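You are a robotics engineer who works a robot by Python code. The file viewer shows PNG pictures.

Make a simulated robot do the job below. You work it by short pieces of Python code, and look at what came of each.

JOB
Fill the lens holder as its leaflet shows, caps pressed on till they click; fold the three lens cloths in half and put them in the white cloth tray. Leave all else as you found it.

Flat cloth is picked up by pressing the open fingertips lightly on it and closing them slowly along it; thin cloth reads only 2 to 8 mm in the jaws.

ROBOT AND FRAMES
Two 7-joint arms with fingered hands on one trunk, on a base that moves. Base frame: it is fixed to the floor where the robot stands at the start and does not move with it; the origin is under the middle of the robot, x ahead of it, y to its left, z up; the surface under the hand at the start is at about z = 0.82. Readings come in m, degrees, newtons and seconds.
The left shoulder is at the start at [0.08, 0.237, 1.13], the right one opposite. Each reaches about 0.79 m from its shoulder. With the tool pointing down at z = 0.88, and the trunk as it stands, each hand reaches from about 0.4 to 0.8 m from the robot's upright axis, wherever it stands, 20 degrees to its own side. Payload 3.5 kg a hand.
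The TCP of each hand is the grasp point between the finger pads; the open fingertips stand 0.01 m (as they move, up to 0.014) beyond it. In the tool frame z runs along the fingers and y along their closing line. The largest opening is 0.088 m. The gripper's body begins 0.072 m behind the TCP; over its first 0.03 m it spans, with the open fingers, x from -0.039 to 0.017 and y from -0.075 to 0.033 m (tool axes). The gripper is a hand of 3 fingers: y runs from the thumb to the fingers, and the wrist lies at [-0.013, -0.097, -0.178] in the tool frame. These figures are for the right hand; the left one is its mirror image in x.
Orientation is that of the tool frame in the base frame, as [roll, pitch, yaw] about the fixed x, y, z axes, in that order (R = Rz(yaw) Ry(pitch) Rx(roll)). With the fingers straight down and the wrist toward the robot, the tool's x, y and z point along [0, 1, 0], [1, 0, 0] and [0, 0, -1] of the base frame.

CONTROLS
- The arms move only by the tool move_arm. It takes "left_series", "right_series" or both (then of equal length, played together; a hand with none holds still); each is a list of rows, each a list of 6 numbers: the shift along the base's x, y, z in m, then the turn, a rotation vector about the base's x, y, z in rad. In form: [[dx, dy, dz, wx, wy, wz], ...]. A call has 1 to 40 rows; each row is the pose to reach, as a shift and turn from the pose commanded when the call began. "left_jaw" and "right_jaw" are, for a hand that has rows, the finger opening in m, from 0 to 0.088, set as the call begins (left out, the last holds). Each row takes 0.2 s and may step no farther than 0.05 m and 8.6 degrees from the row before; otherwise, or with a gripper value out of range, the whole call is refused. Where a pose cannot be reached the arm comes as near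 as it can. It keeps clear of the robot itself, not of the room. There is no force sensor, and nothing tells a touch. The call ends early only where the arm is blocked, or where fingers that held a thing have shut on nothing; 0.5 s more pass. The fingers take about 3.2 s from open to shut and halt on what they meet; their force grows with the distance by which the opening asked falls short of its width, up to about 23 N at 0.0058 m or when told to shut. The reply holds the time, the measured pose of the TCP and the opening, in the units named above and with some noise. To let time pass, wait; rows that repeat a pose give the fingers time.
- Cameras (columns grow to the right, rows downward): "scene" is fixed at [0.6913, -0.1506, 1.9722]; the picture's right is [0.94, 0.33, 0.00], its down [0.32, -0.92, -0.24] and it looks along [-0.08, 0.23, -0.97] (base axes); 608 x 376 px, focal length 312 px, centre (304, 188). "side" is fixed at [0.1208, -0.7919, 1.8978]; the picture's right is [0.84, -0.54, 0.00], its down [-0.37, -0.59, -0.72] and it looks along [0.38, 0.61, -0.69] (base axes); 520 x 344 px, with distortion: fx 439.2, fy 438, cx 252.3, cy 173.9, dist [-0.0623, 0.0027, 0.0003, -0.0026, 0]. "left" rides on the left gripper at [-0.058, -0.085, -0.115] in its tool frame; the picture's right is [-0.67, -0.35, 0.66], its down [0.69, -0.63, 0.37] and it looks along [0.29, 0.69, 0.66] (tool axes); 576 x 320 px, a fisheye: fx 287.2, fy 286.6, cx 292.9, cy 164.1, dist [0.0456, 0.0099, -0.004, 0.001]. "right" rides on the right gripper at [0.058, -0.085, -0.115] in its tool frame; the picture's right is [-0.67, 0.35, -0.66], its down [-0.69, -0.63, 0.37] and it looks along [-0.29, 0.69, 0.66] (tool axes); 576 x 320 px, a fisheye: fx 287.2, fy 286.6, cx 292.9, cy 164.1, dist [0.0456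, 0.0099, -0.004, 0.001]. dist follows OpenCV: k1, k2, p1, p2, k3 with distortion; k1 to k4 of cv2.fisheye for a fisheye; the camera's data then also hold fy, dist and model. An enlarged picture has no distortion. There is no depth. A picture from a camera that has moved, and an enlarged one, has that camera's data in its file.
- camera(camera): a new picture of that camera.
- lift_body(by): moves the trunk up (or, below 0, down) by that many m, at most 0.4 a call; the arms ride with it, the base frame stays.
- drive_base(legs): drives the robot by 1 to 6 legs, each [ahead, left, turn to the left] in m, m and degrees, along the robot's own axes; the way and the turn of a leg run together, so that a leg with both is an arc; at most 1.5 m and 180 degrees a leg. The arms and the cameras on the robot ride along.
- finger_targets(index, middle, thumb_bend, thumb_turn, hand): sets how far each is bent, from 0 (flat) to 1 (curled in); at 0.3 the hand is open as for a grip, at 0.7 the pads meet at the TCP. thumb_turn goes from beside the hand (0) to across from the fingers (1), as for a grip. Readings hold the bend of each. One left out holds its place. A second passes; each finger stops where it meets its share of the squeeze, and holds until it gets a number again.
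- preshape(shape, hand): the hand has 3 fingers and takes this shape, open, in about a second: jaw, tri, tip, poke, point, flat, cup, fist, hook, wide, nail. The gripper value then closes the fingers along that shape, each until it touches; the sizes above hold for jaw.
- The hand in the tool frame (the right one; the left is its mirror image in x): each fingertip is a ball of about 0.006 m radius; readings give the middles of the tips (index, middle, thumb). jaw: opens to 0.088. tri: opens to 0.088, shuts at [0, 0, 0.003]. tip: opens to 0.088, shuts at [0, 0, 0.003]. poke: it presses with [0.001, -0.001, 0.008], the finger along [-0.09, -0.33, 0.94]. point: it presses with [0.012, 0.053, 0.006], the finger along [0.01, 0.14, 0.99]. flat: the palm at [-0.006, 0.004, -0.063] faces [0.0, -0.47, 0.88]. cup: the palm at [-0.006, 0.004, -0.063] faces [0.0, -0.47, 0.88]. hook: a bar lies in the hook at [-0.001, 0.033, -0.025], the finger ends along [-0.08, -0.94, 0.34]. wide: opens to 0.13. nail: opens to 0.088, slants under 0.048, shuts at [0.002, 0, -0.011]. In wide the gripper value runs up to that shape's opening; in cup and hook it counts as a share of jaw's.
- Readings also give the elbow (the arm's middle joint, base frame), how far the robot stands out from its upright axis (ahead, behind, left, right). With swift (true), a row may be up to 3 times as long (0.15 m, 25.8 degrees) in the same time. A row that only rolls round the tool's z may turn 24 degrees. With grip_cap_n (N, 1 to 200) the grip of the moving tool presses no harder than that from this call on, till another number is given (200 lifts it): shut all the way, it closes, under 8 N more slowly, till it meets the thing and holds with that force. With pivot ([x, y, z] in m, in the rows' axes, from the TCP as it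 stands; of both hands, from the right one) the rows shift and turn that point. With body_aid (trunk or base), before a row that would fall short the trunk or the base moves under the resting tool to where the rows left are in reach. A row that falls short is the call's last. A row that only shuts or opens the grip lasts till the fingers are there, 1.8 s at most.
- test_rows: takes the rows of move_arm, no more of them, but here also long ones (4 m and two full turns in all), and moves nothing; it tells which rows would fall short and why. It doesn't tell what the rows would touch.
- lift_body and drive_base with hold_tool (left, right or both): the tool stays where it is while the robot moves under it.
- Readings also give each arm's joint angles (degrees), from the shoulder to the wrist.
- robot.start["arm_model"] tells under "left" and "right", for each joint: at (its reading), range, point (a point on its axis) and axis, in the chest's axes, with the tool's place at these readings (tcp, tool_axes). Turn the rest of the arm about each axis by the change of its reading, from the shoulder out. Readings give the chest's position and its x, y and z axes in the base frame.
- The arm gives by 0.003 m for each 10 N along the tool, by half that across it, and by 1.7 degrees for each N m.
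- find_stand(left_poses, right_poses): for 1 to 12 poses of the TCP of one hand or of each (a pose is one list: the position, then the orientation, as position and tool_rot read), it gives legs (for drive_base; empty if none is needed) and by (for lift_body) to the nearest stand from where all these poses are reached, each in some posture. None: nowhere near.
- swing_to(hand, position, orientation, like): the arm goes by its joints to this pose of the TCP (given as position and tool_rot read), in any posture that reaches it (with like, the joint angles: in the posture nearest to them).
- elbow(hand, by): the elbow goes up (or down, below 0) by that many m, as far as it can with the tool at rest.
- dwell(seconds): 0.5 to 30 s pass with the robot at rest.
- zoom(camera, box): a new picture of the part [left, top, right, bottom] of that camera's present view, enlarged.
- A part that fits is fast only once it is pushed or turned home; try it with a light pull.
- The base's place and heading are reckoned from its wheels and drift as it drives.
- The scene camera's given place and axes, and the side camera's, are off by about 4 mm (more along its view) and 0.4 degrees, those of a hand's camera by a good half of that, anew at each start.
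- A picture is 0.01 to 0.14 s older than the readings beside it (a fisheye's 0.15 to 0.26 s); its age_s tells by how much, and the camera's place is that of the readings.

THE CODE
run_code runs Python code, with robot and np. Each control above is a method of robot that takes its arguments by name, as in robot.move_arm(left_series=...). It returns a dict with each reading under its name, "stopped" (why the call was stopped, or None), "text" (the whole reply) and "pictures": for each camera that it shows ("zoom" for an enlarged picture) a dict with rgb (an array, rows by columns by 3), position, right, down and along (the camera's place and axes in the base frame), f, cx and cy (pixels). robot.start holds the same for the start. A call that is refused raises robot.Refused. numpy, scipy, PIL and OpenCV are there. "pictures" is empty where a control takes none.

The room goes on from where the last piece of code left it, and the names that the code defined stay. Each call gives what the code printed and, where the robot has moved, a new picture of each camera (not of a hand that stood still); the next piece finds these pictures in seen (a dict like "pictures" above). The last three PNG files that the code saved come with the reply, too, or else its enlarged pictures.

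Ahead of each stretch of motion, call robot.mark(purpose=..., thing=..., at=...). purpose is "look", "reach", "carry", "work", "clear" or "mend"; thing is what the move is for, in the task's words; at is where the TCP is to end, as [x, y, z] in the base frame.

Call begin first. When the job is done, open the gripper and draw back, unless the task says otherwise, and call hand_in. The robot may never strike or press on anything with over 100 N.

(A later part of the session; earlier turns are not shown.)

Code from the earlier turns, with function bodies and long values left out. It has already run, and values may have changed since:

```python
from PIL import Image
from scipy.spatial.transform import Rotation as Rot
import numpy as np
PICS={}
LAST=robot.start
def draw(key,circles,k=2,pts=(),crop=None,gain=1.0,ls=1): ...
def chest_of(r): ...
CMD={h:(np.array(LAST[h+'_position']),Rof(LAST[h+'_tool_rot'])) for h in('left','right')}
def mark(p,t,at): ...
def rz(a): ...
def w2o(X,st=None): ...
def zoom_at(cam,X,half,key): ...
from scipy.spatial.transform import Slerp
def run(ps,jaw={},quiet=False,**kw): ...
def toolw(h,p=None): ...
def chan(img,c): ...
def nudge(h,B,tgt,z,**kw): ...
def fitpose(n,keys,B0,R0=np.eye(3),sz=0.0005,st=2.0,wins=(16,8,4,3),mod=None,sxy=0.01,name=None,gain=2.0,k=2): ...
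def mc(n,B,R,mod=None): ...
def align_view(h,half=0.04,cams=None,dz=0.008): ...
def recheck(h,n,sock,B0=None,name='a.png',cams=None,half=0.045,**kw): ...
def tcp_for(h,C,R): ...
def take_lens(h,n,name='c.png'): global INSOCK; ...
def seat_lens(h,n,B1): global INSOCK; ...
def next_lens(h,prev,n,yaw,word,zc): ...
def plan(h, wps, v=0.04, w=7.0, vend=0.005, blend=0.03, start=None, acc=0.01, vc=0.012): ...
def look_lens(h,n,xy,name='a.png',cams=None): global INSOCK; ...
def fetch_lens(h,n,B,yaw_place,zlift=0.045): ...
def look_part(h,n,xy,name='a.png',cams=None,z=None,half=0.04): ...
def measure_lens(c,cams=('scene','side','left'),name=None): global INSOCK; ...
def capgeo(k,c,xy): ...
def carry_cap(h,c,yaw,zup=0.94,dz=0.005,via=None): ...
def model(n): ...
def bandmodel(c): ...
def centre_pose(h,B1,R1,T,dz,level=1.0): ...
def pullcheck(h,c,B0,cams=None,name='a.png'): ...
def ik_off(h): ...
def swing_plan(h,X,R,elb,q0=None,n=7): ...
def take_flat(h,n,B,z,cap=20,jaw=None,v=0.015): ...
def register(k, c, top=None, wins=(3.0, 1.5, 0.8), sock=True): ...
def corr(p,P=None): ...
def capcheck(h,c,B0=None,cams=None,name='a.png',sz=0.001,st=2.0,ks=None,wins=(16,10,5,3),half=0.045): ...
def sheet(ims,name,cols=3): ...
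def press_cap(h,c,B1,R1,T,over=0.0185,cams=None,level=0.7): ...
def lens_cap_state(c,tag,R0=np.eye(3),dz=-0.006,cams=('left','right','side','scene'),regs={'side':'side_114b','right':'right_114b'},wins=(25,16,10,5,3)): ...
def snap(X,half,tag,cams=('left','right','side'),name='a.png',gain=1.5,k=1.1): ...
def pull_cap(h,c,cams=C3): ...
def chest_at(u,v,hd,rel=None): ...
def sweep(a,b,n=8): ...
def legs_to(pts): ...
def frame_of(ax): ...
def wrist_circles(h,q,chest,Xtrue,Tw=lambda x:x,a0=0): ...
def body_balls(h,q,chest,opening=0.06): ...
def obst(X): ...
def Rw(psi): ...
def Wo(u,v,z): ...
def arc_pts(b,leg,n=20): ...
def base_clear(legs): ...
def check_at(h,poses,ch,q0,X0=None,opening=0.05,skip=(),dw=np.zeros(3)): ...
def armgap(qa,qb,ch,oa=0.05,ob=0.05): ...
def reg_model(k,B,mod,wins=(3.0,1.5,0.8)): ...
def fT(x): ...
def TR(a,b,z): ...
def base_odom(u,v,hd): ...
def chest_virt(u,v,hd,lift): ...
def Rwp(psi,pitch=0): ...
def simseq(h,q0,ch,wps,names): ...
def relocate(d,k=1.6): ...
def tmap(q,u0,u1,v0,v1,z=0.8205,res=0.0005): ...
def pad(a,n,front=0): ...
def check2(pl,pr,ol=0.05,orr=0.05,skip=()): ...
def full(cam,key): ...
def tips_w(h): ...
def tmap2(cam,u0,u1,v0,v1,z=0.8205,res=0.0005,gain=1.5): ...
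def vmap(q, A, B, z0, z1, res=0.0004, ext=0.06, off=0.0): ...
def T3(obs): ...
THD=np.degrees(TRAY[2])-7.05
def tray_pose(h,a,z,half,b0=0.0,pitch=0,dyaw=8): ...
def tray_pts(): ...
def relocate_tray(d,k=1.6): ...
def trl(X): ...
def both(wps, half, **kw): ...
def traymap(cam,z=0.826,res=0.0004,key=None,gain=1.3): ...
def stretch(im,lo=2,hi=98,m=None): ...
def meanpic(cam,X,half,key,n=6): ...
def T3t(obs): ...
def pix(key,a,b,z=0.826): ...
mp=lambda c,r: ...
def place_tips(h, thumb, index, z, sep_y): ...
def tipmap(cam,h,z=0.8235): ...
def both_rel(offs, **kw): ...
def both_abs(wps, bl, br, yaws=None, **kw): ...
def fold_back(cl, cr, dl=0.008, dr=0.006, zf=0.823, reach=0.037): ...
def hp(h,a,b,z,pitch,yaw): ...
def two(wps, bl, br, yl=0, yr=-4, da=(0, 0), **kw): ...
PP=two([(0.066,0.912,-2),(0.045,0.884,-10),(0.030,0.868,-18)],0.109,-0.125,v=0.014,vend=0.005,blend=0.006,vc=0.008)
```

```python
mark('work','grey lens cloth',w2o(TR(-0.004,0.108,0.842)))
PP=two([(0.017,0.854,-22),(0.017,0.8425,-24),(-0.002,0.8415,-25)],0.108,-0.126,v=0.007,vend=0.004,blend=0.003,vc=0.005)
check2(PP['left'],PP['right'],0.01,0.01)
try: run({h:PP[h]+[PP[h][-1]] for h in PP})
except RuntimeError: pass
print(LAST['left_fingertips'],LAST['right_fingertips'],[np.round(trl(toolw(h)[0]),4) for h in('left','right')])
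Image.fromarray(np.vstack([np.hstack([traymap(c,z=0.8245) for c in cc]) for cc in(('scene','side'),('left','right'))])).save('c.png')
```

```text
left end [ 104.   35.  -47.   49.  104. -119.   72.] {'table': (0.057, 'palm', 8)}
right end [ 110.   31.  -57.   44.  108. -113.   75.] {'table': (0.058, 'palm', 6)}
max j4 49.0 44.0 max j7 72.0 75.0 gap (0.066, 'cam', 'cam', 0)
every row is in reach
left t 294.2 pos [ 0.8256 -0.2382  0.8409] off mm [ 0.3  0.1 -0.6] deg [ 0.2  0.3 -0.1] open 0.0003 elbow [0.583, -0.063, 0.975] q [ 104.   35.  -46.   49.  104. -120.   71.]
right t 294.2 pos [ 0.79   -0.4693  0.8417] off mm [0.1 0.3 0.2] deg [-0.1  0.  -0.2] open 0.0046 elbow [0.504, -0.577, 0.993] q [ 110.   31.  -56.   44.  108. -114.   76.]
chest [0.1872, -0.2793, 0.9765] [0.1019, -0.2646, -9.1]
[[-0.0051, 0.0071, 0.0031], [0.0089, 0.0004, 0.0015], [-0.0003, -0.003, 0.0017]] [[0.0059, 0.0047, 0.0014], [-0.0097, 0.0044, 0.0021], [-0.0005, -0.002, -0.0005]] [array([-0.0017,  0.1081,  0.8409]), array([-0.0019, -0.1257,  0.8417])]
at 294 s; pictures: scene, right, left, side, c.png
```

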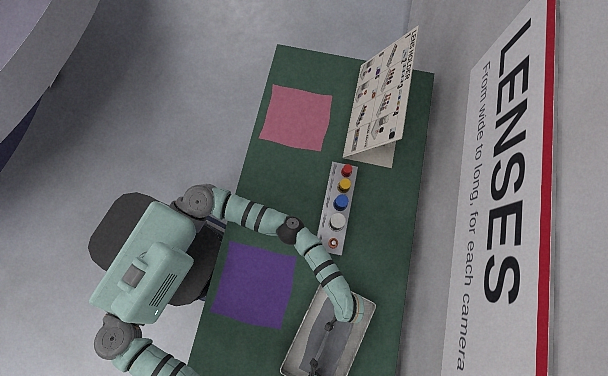

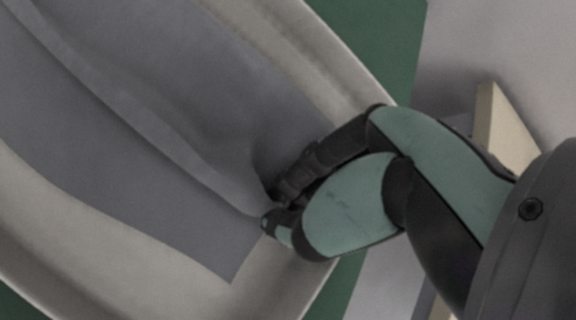

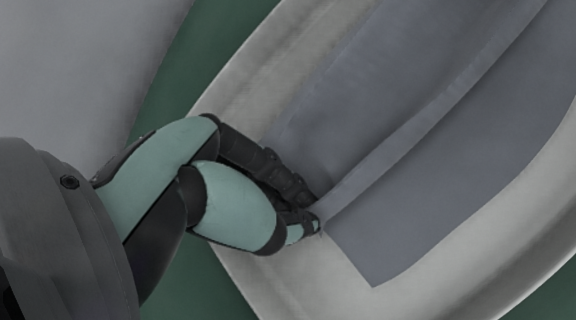

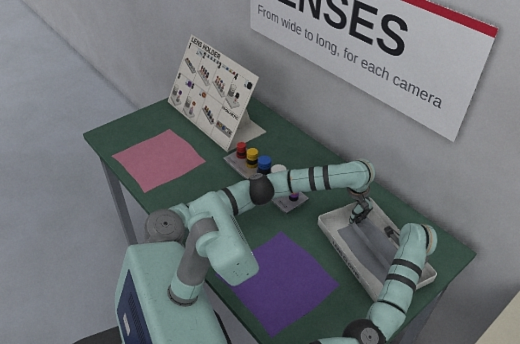

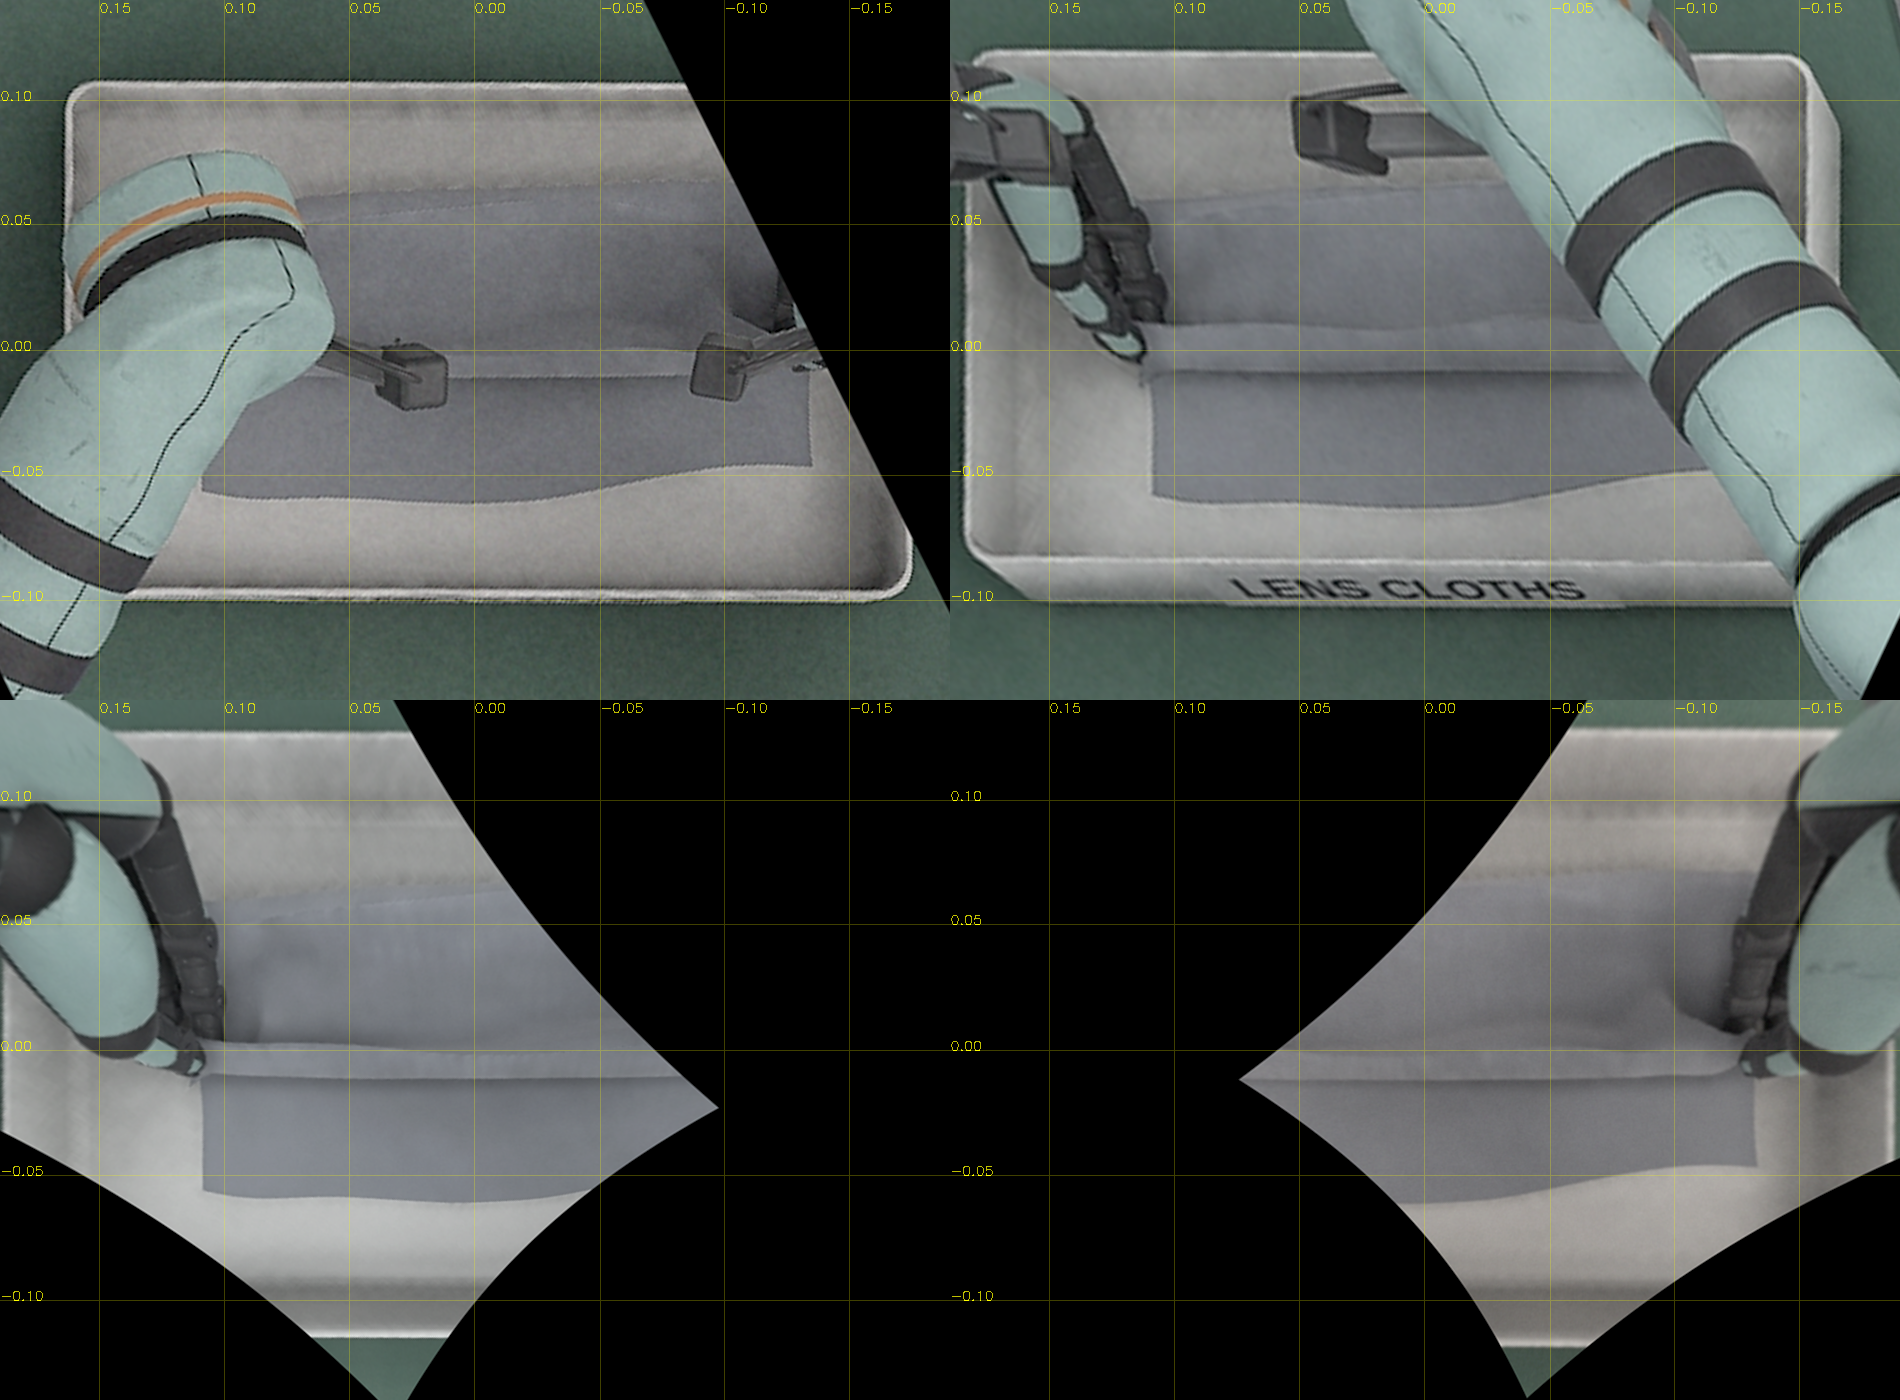

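```python
a=snap(TR(-0.005,0.095,0.835),0.04,'eL',['left','side']); b=snap(TR(-0.005,-0.11,0.835),0.04,'eR',['right','side'])
sheet([draw(k,[],gain=1.6,k=1.6) for k in a],'a.png',2); sheet([draw(k,[],gain=1.6,k=1.6) for k in b],'b.png',2)
```

```text
at 294 s; pictures: a.png, b.png
```

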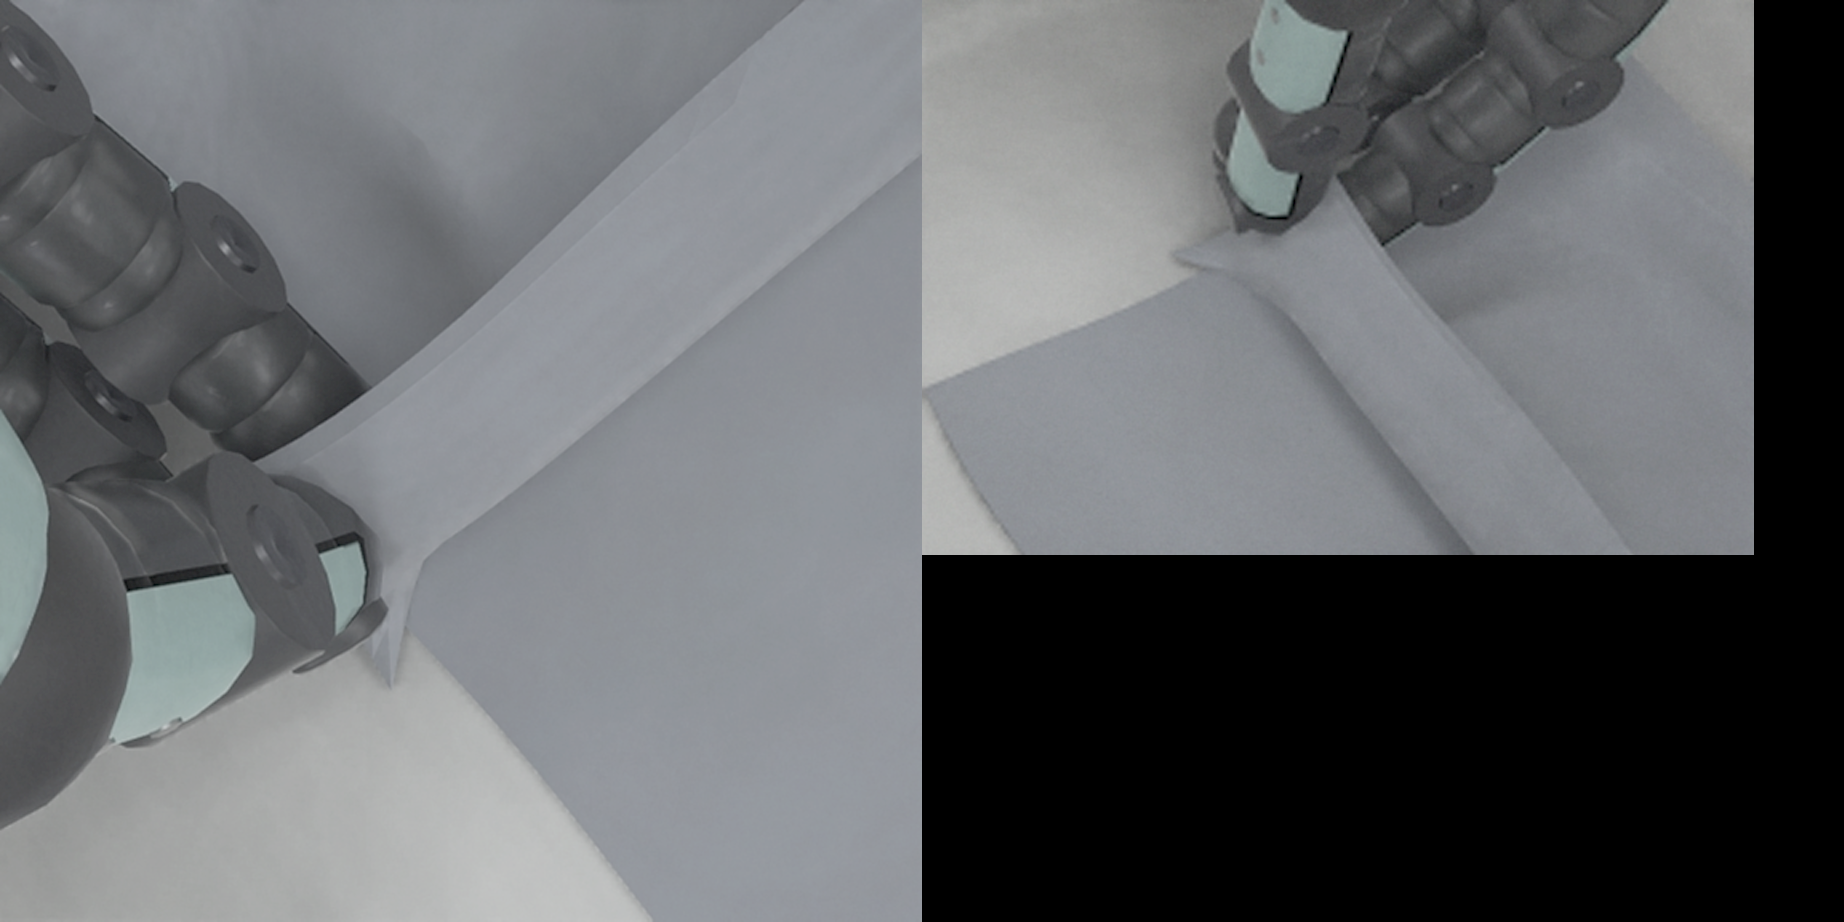

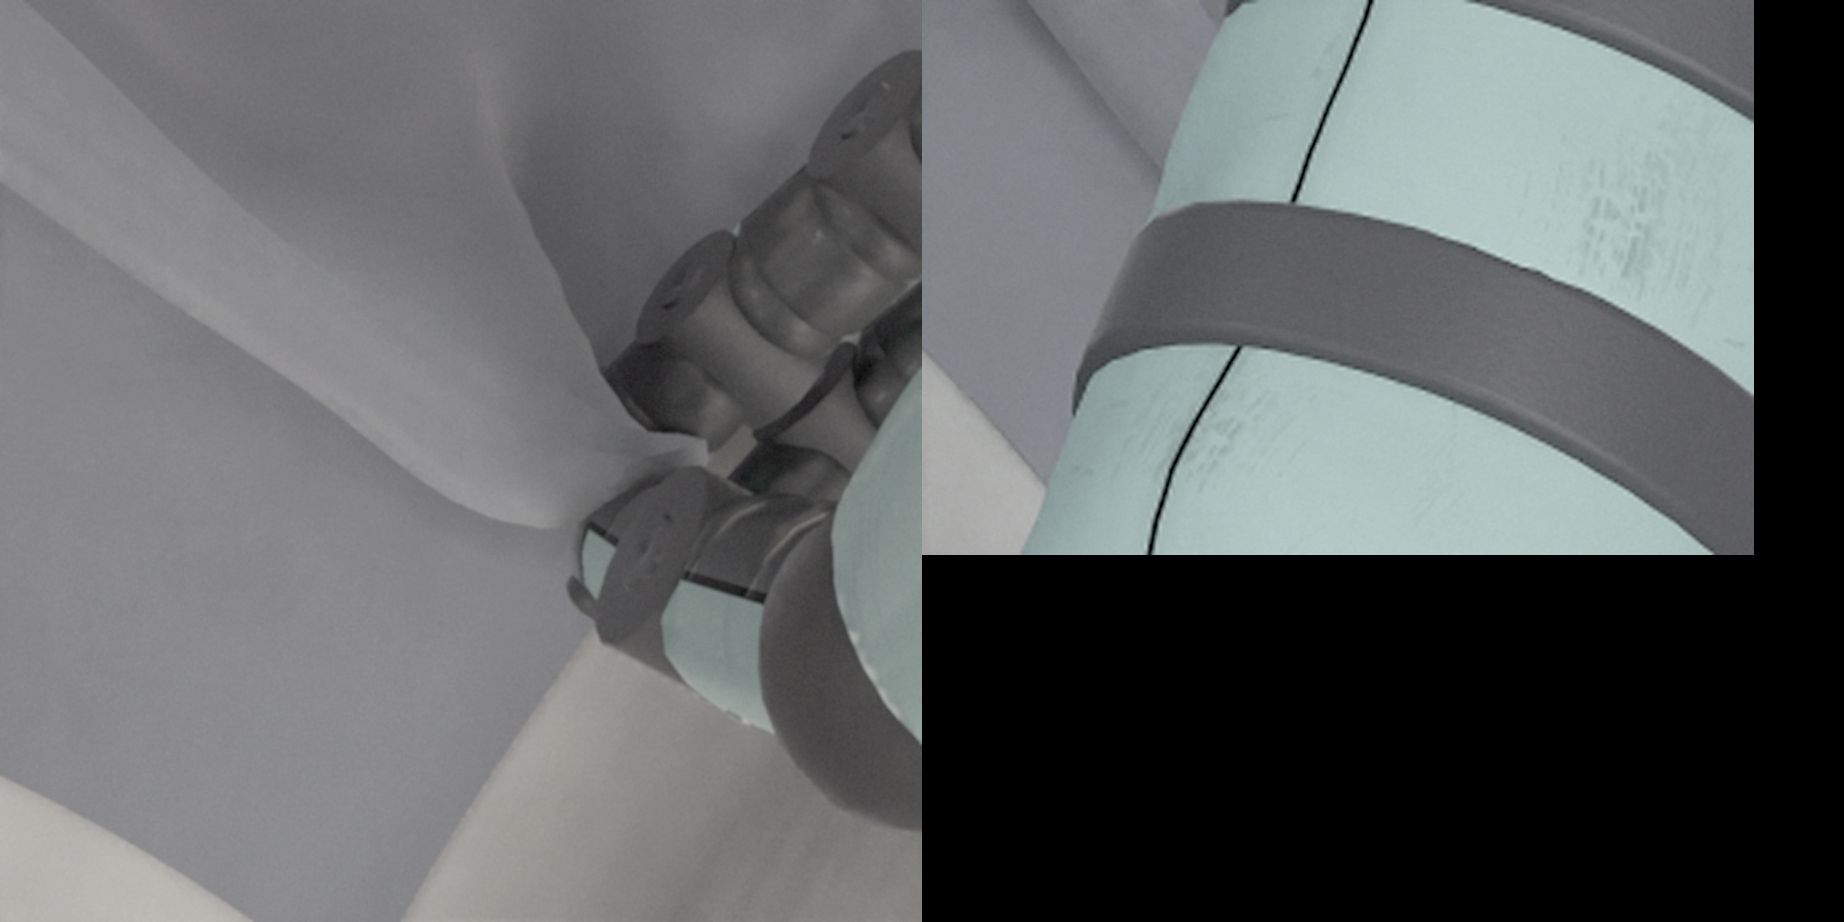

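```python
mark('mend','grey lens cloth',w2o(TR(0.044,0.108,0.846)))
PP=two([(0.014,0.879,-10),(0.020,0.872,-7),(0.045,0.847,0)],0.108,-0.126,v=0.009,vend=0.004,blend=0.003,vc=0.005)
check2(PP['left'],PP['right'],0.01,0.01)
try: run({h:PP[h]+[PP[h][-1]] for h in PP})
except RuntimeError: pass
print(LAST['left_fingertips'],LAST['right_fingertips'],[np.round(trl(toolw(h)[0]),4) for h in('left','right')])
Image.fromarray(np.vstack([np.hstack([traymap(c,z=0.8245) for c in cc]) for cc in(('scene','side'),('left','right'))])).save('c.png')
```

```text
left end [ 97.  41. -46.  68.  78. -96.  70.] {}
right end [105.  38. -59.  63.  81. -92.  78.] {}
max j4 68.0 63.0 max j7 74.0 81.0 gap (0.061, 'cam', 'cam', 11)
every row is in reach
left t 298.1 pos [ 0.8721 -0.2457  0.8462] off mm [ 0.4 -0.3 -0.8] deg [-0.1  0.2 -0.1] open 0.0003 elbow [0.579, -0.021, 0.949] q [ 97.  41. -46.  67.  78. -96.  69.]
right t 298.1 pos [ 0.8359 -0.477   0.8477] off mm [-0.4 -0.3  0.7] deg [ 0.2 -0.1 -0.1] open 0.0046 elbow [0.493, -0.619, 0.981] q [105.  38. -60.  64.  82. -91.  79.]
chest [0.1867, -0.2792, 0.9772] [0.1019, -0.2646, -9.1]
[[-0.0051, 0.0071, 0.0031], [0.0089, 0.0004, 0.0015], [-0.0003, -0.003, 0.0017]] [[0.0059, 0.0047, 0.0014], [-0.0097, 0.0044, 0.0021], [-0.0005, -0.002, -0.0005]] [array([0.0454, 0.1077, 0.8462]), array([ 0.0446, -0.1264,  0.8477])]
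at 298 s; pictures: scene, right, left, side, c.png
```

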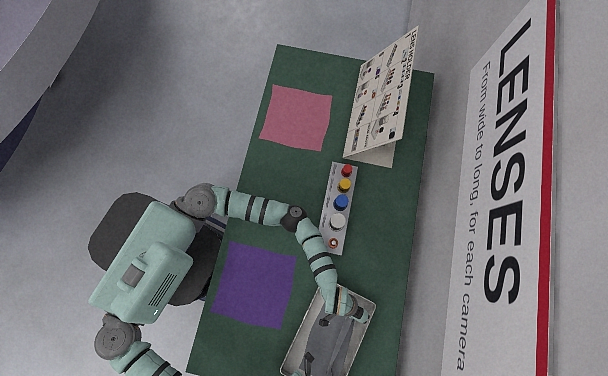

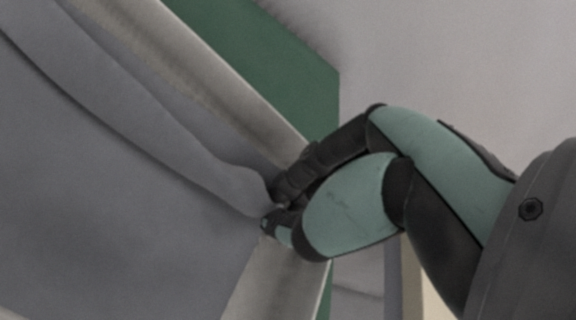

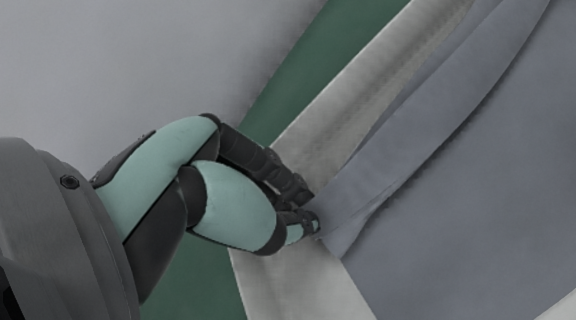

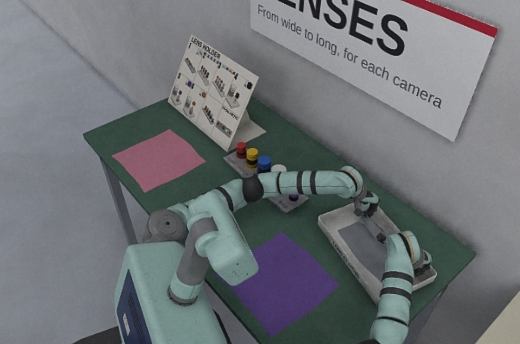

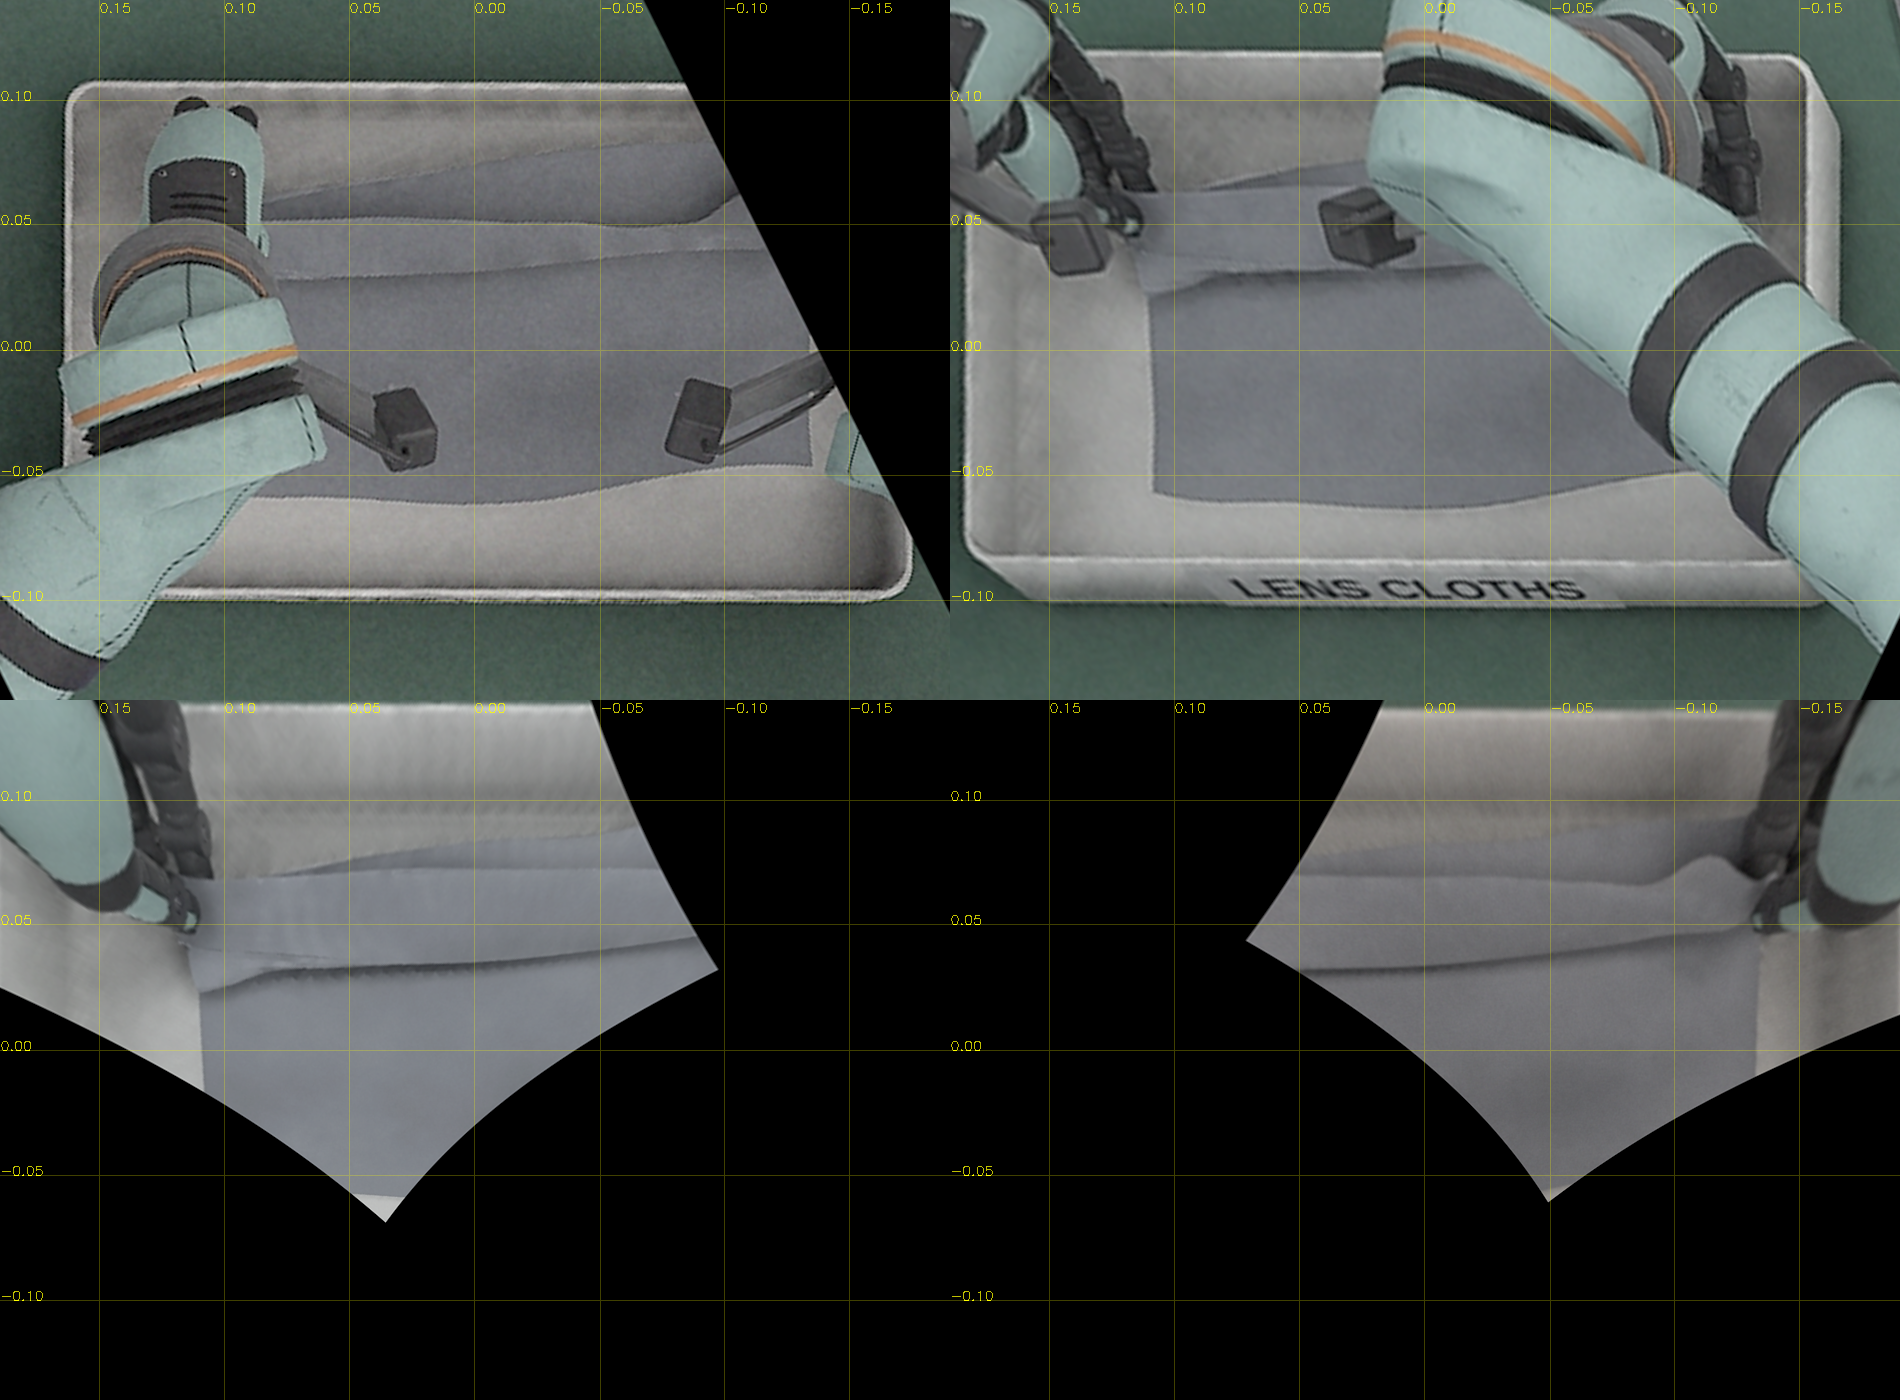

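```python
print(LAST.keys())
Image.fromarray(np.vstack([np.hstack([traymap(c,z=0.8245) for c in cc]) for cc in(('scene','side'),('left','right'))])).save('c.png')
```

```text
dict_keys(['stopped', 'text', 'time', 'left_position', 'left_tool_rot', 'left_opening', 'left_shape', 'left_bend', 'left_fingertips', 'left_joint angles', 'left_elbow', 'right_position', 'right_tool_rot', 'right_opening', 'right_shape', 'right_bend', 'right_fingertips', 'right_joint angles', 'right_elbow', "left joints allow a turn about the tool's z of", "right joints allow a turn about the tool's z of", 'trunk travel left (down, up)', 'robot x, y, heading', 'stands out', 'chest position', 'chest axes', 'pictures'])
at 298 s; pictures: c.png
```

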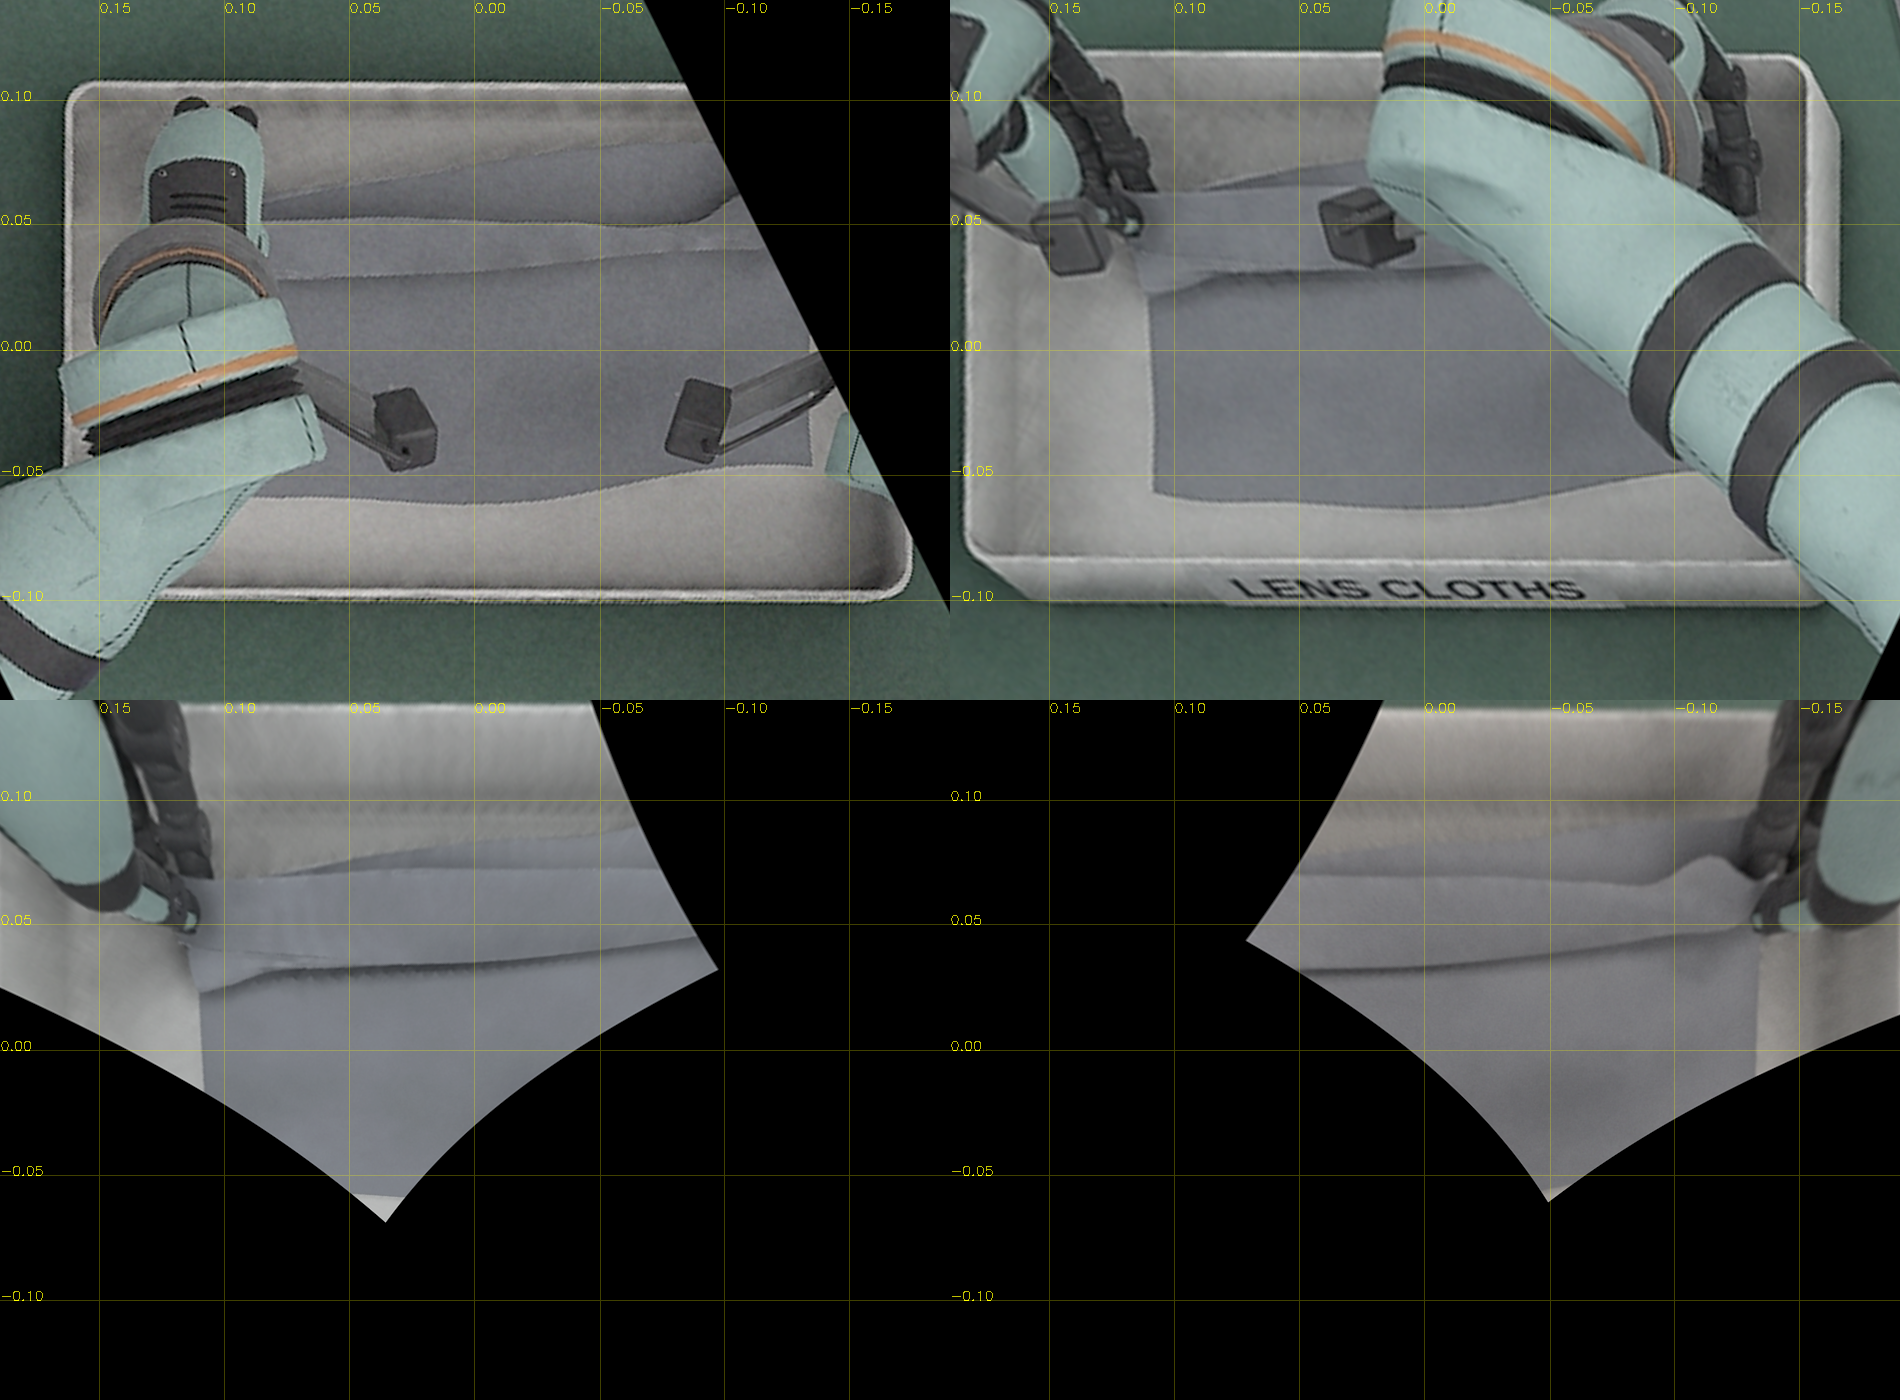

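```python
ks=[]
for cam,X,hf in (('left',TR(0.035,0.08,0.83),0.045),('right',TR(0.045,-0.11,0.83),0.045),('side',TR(0.035,0.085,0.83),0.05),('scene',TR(0.045,-0.09,0.83),0.06),('left',TR(0.04,0.0,0.83),0.05),('right',TR(0.04,-0.04,0.83),0.05)):
    kk='z%d'%len(ks)
    if zoom_at(cam,X,hf,kk) is not None: ks.append(kk)
sheet([draw(k,[],gain=1.4,k=1.1) for k in ks],'a.png',3)
for h in('left','right'): print(h,[np.round(trl(t),4) for t in tips_w(h)])
```

```text
left [array([0.0525, 0.1026, 0.8431]), array([0.0458, 0.1166, 0.8447]), array([0.0424, 0.1074, 0.8445])]
right [array([ 0.0497, -0.1208,  0.8463]), array([ 0.0483, -0.1364,  0.8456]), array([ 0.0426, -0.1267,  0.8482])]
at 298 s; pictures: a.png
```

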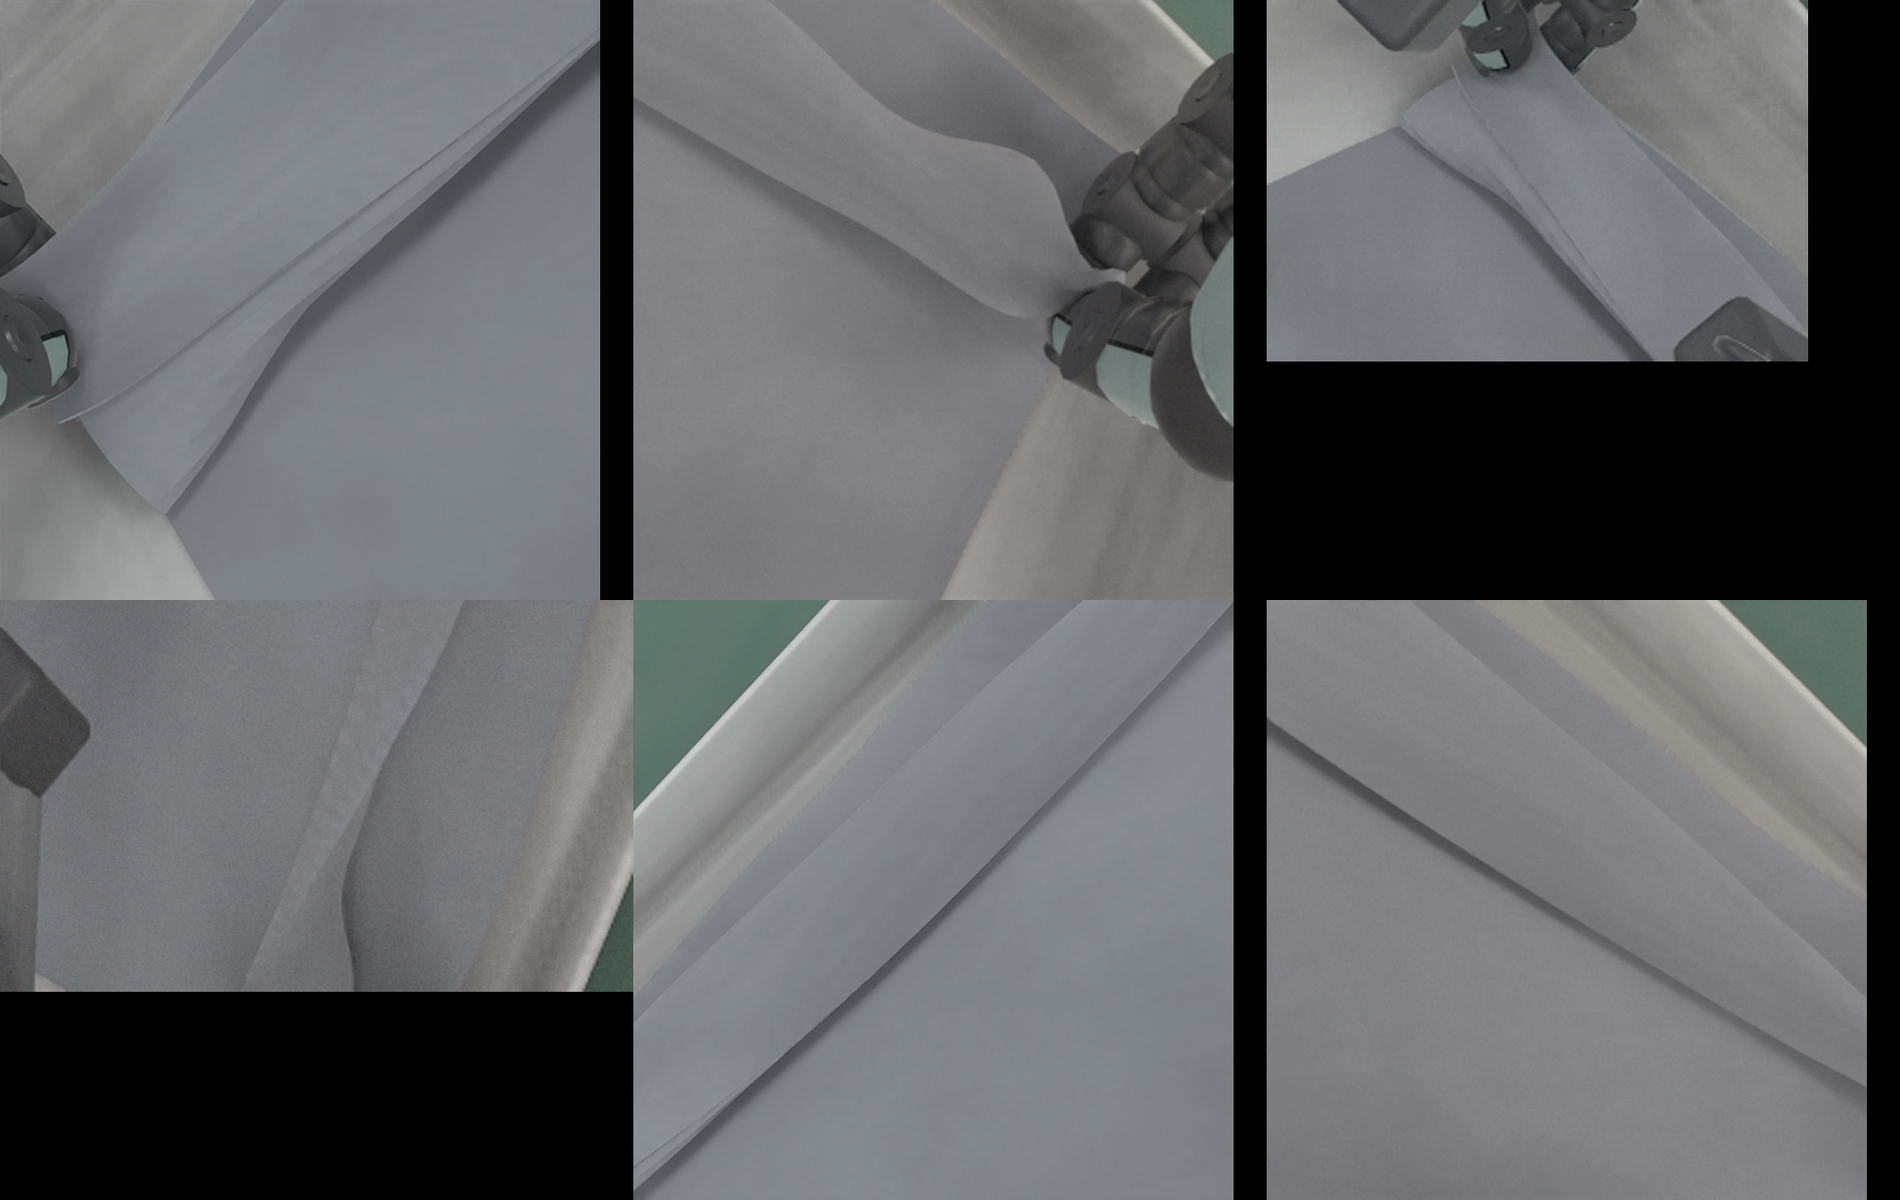

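```python
for k in ks: print(k,PICS[k]['rgb'].shape)
ks=[]
for cam,X,hf in (('left',TR(0.037,0.11,0.835),0.025),('side',TR(0.037,0.11,0.835),0.03),('right',TR(0.045,-0.125,0.835),0.03),('left',TR(0.045,-0.08,0.835),0.05),('side',TR(0.045,-0.125,0.835),0.04),('scene',TR(0.045,-0.125,0.835),0.04)):
    kk='z%d'%len(ks)
    if zoom_at(cam,X,hf,kk) is not None: ks.append(kk)
sheet([draw(k,[],gain=1.4,k=1.0) for k in ks],'a.png',3)
for k in ks: print(k,PICS[k]['rgb'].shape)
```

```text
z0 (576, 576, 3)
z1 (576, 576, 3)
z2 (347, 520, 3)
z3 (376, 608, 3)
z4 (576, 576, 3)
z5 (576, 576, 3)
z0 (576, 576, 3)
z1 (347, 520, 3)
z2 (576, 576, 3)
z3 (576, 576, 3)
z4 (347, 520, 3)
z5 (376, 608, 3)
at 298 s; pictures: a.png
```

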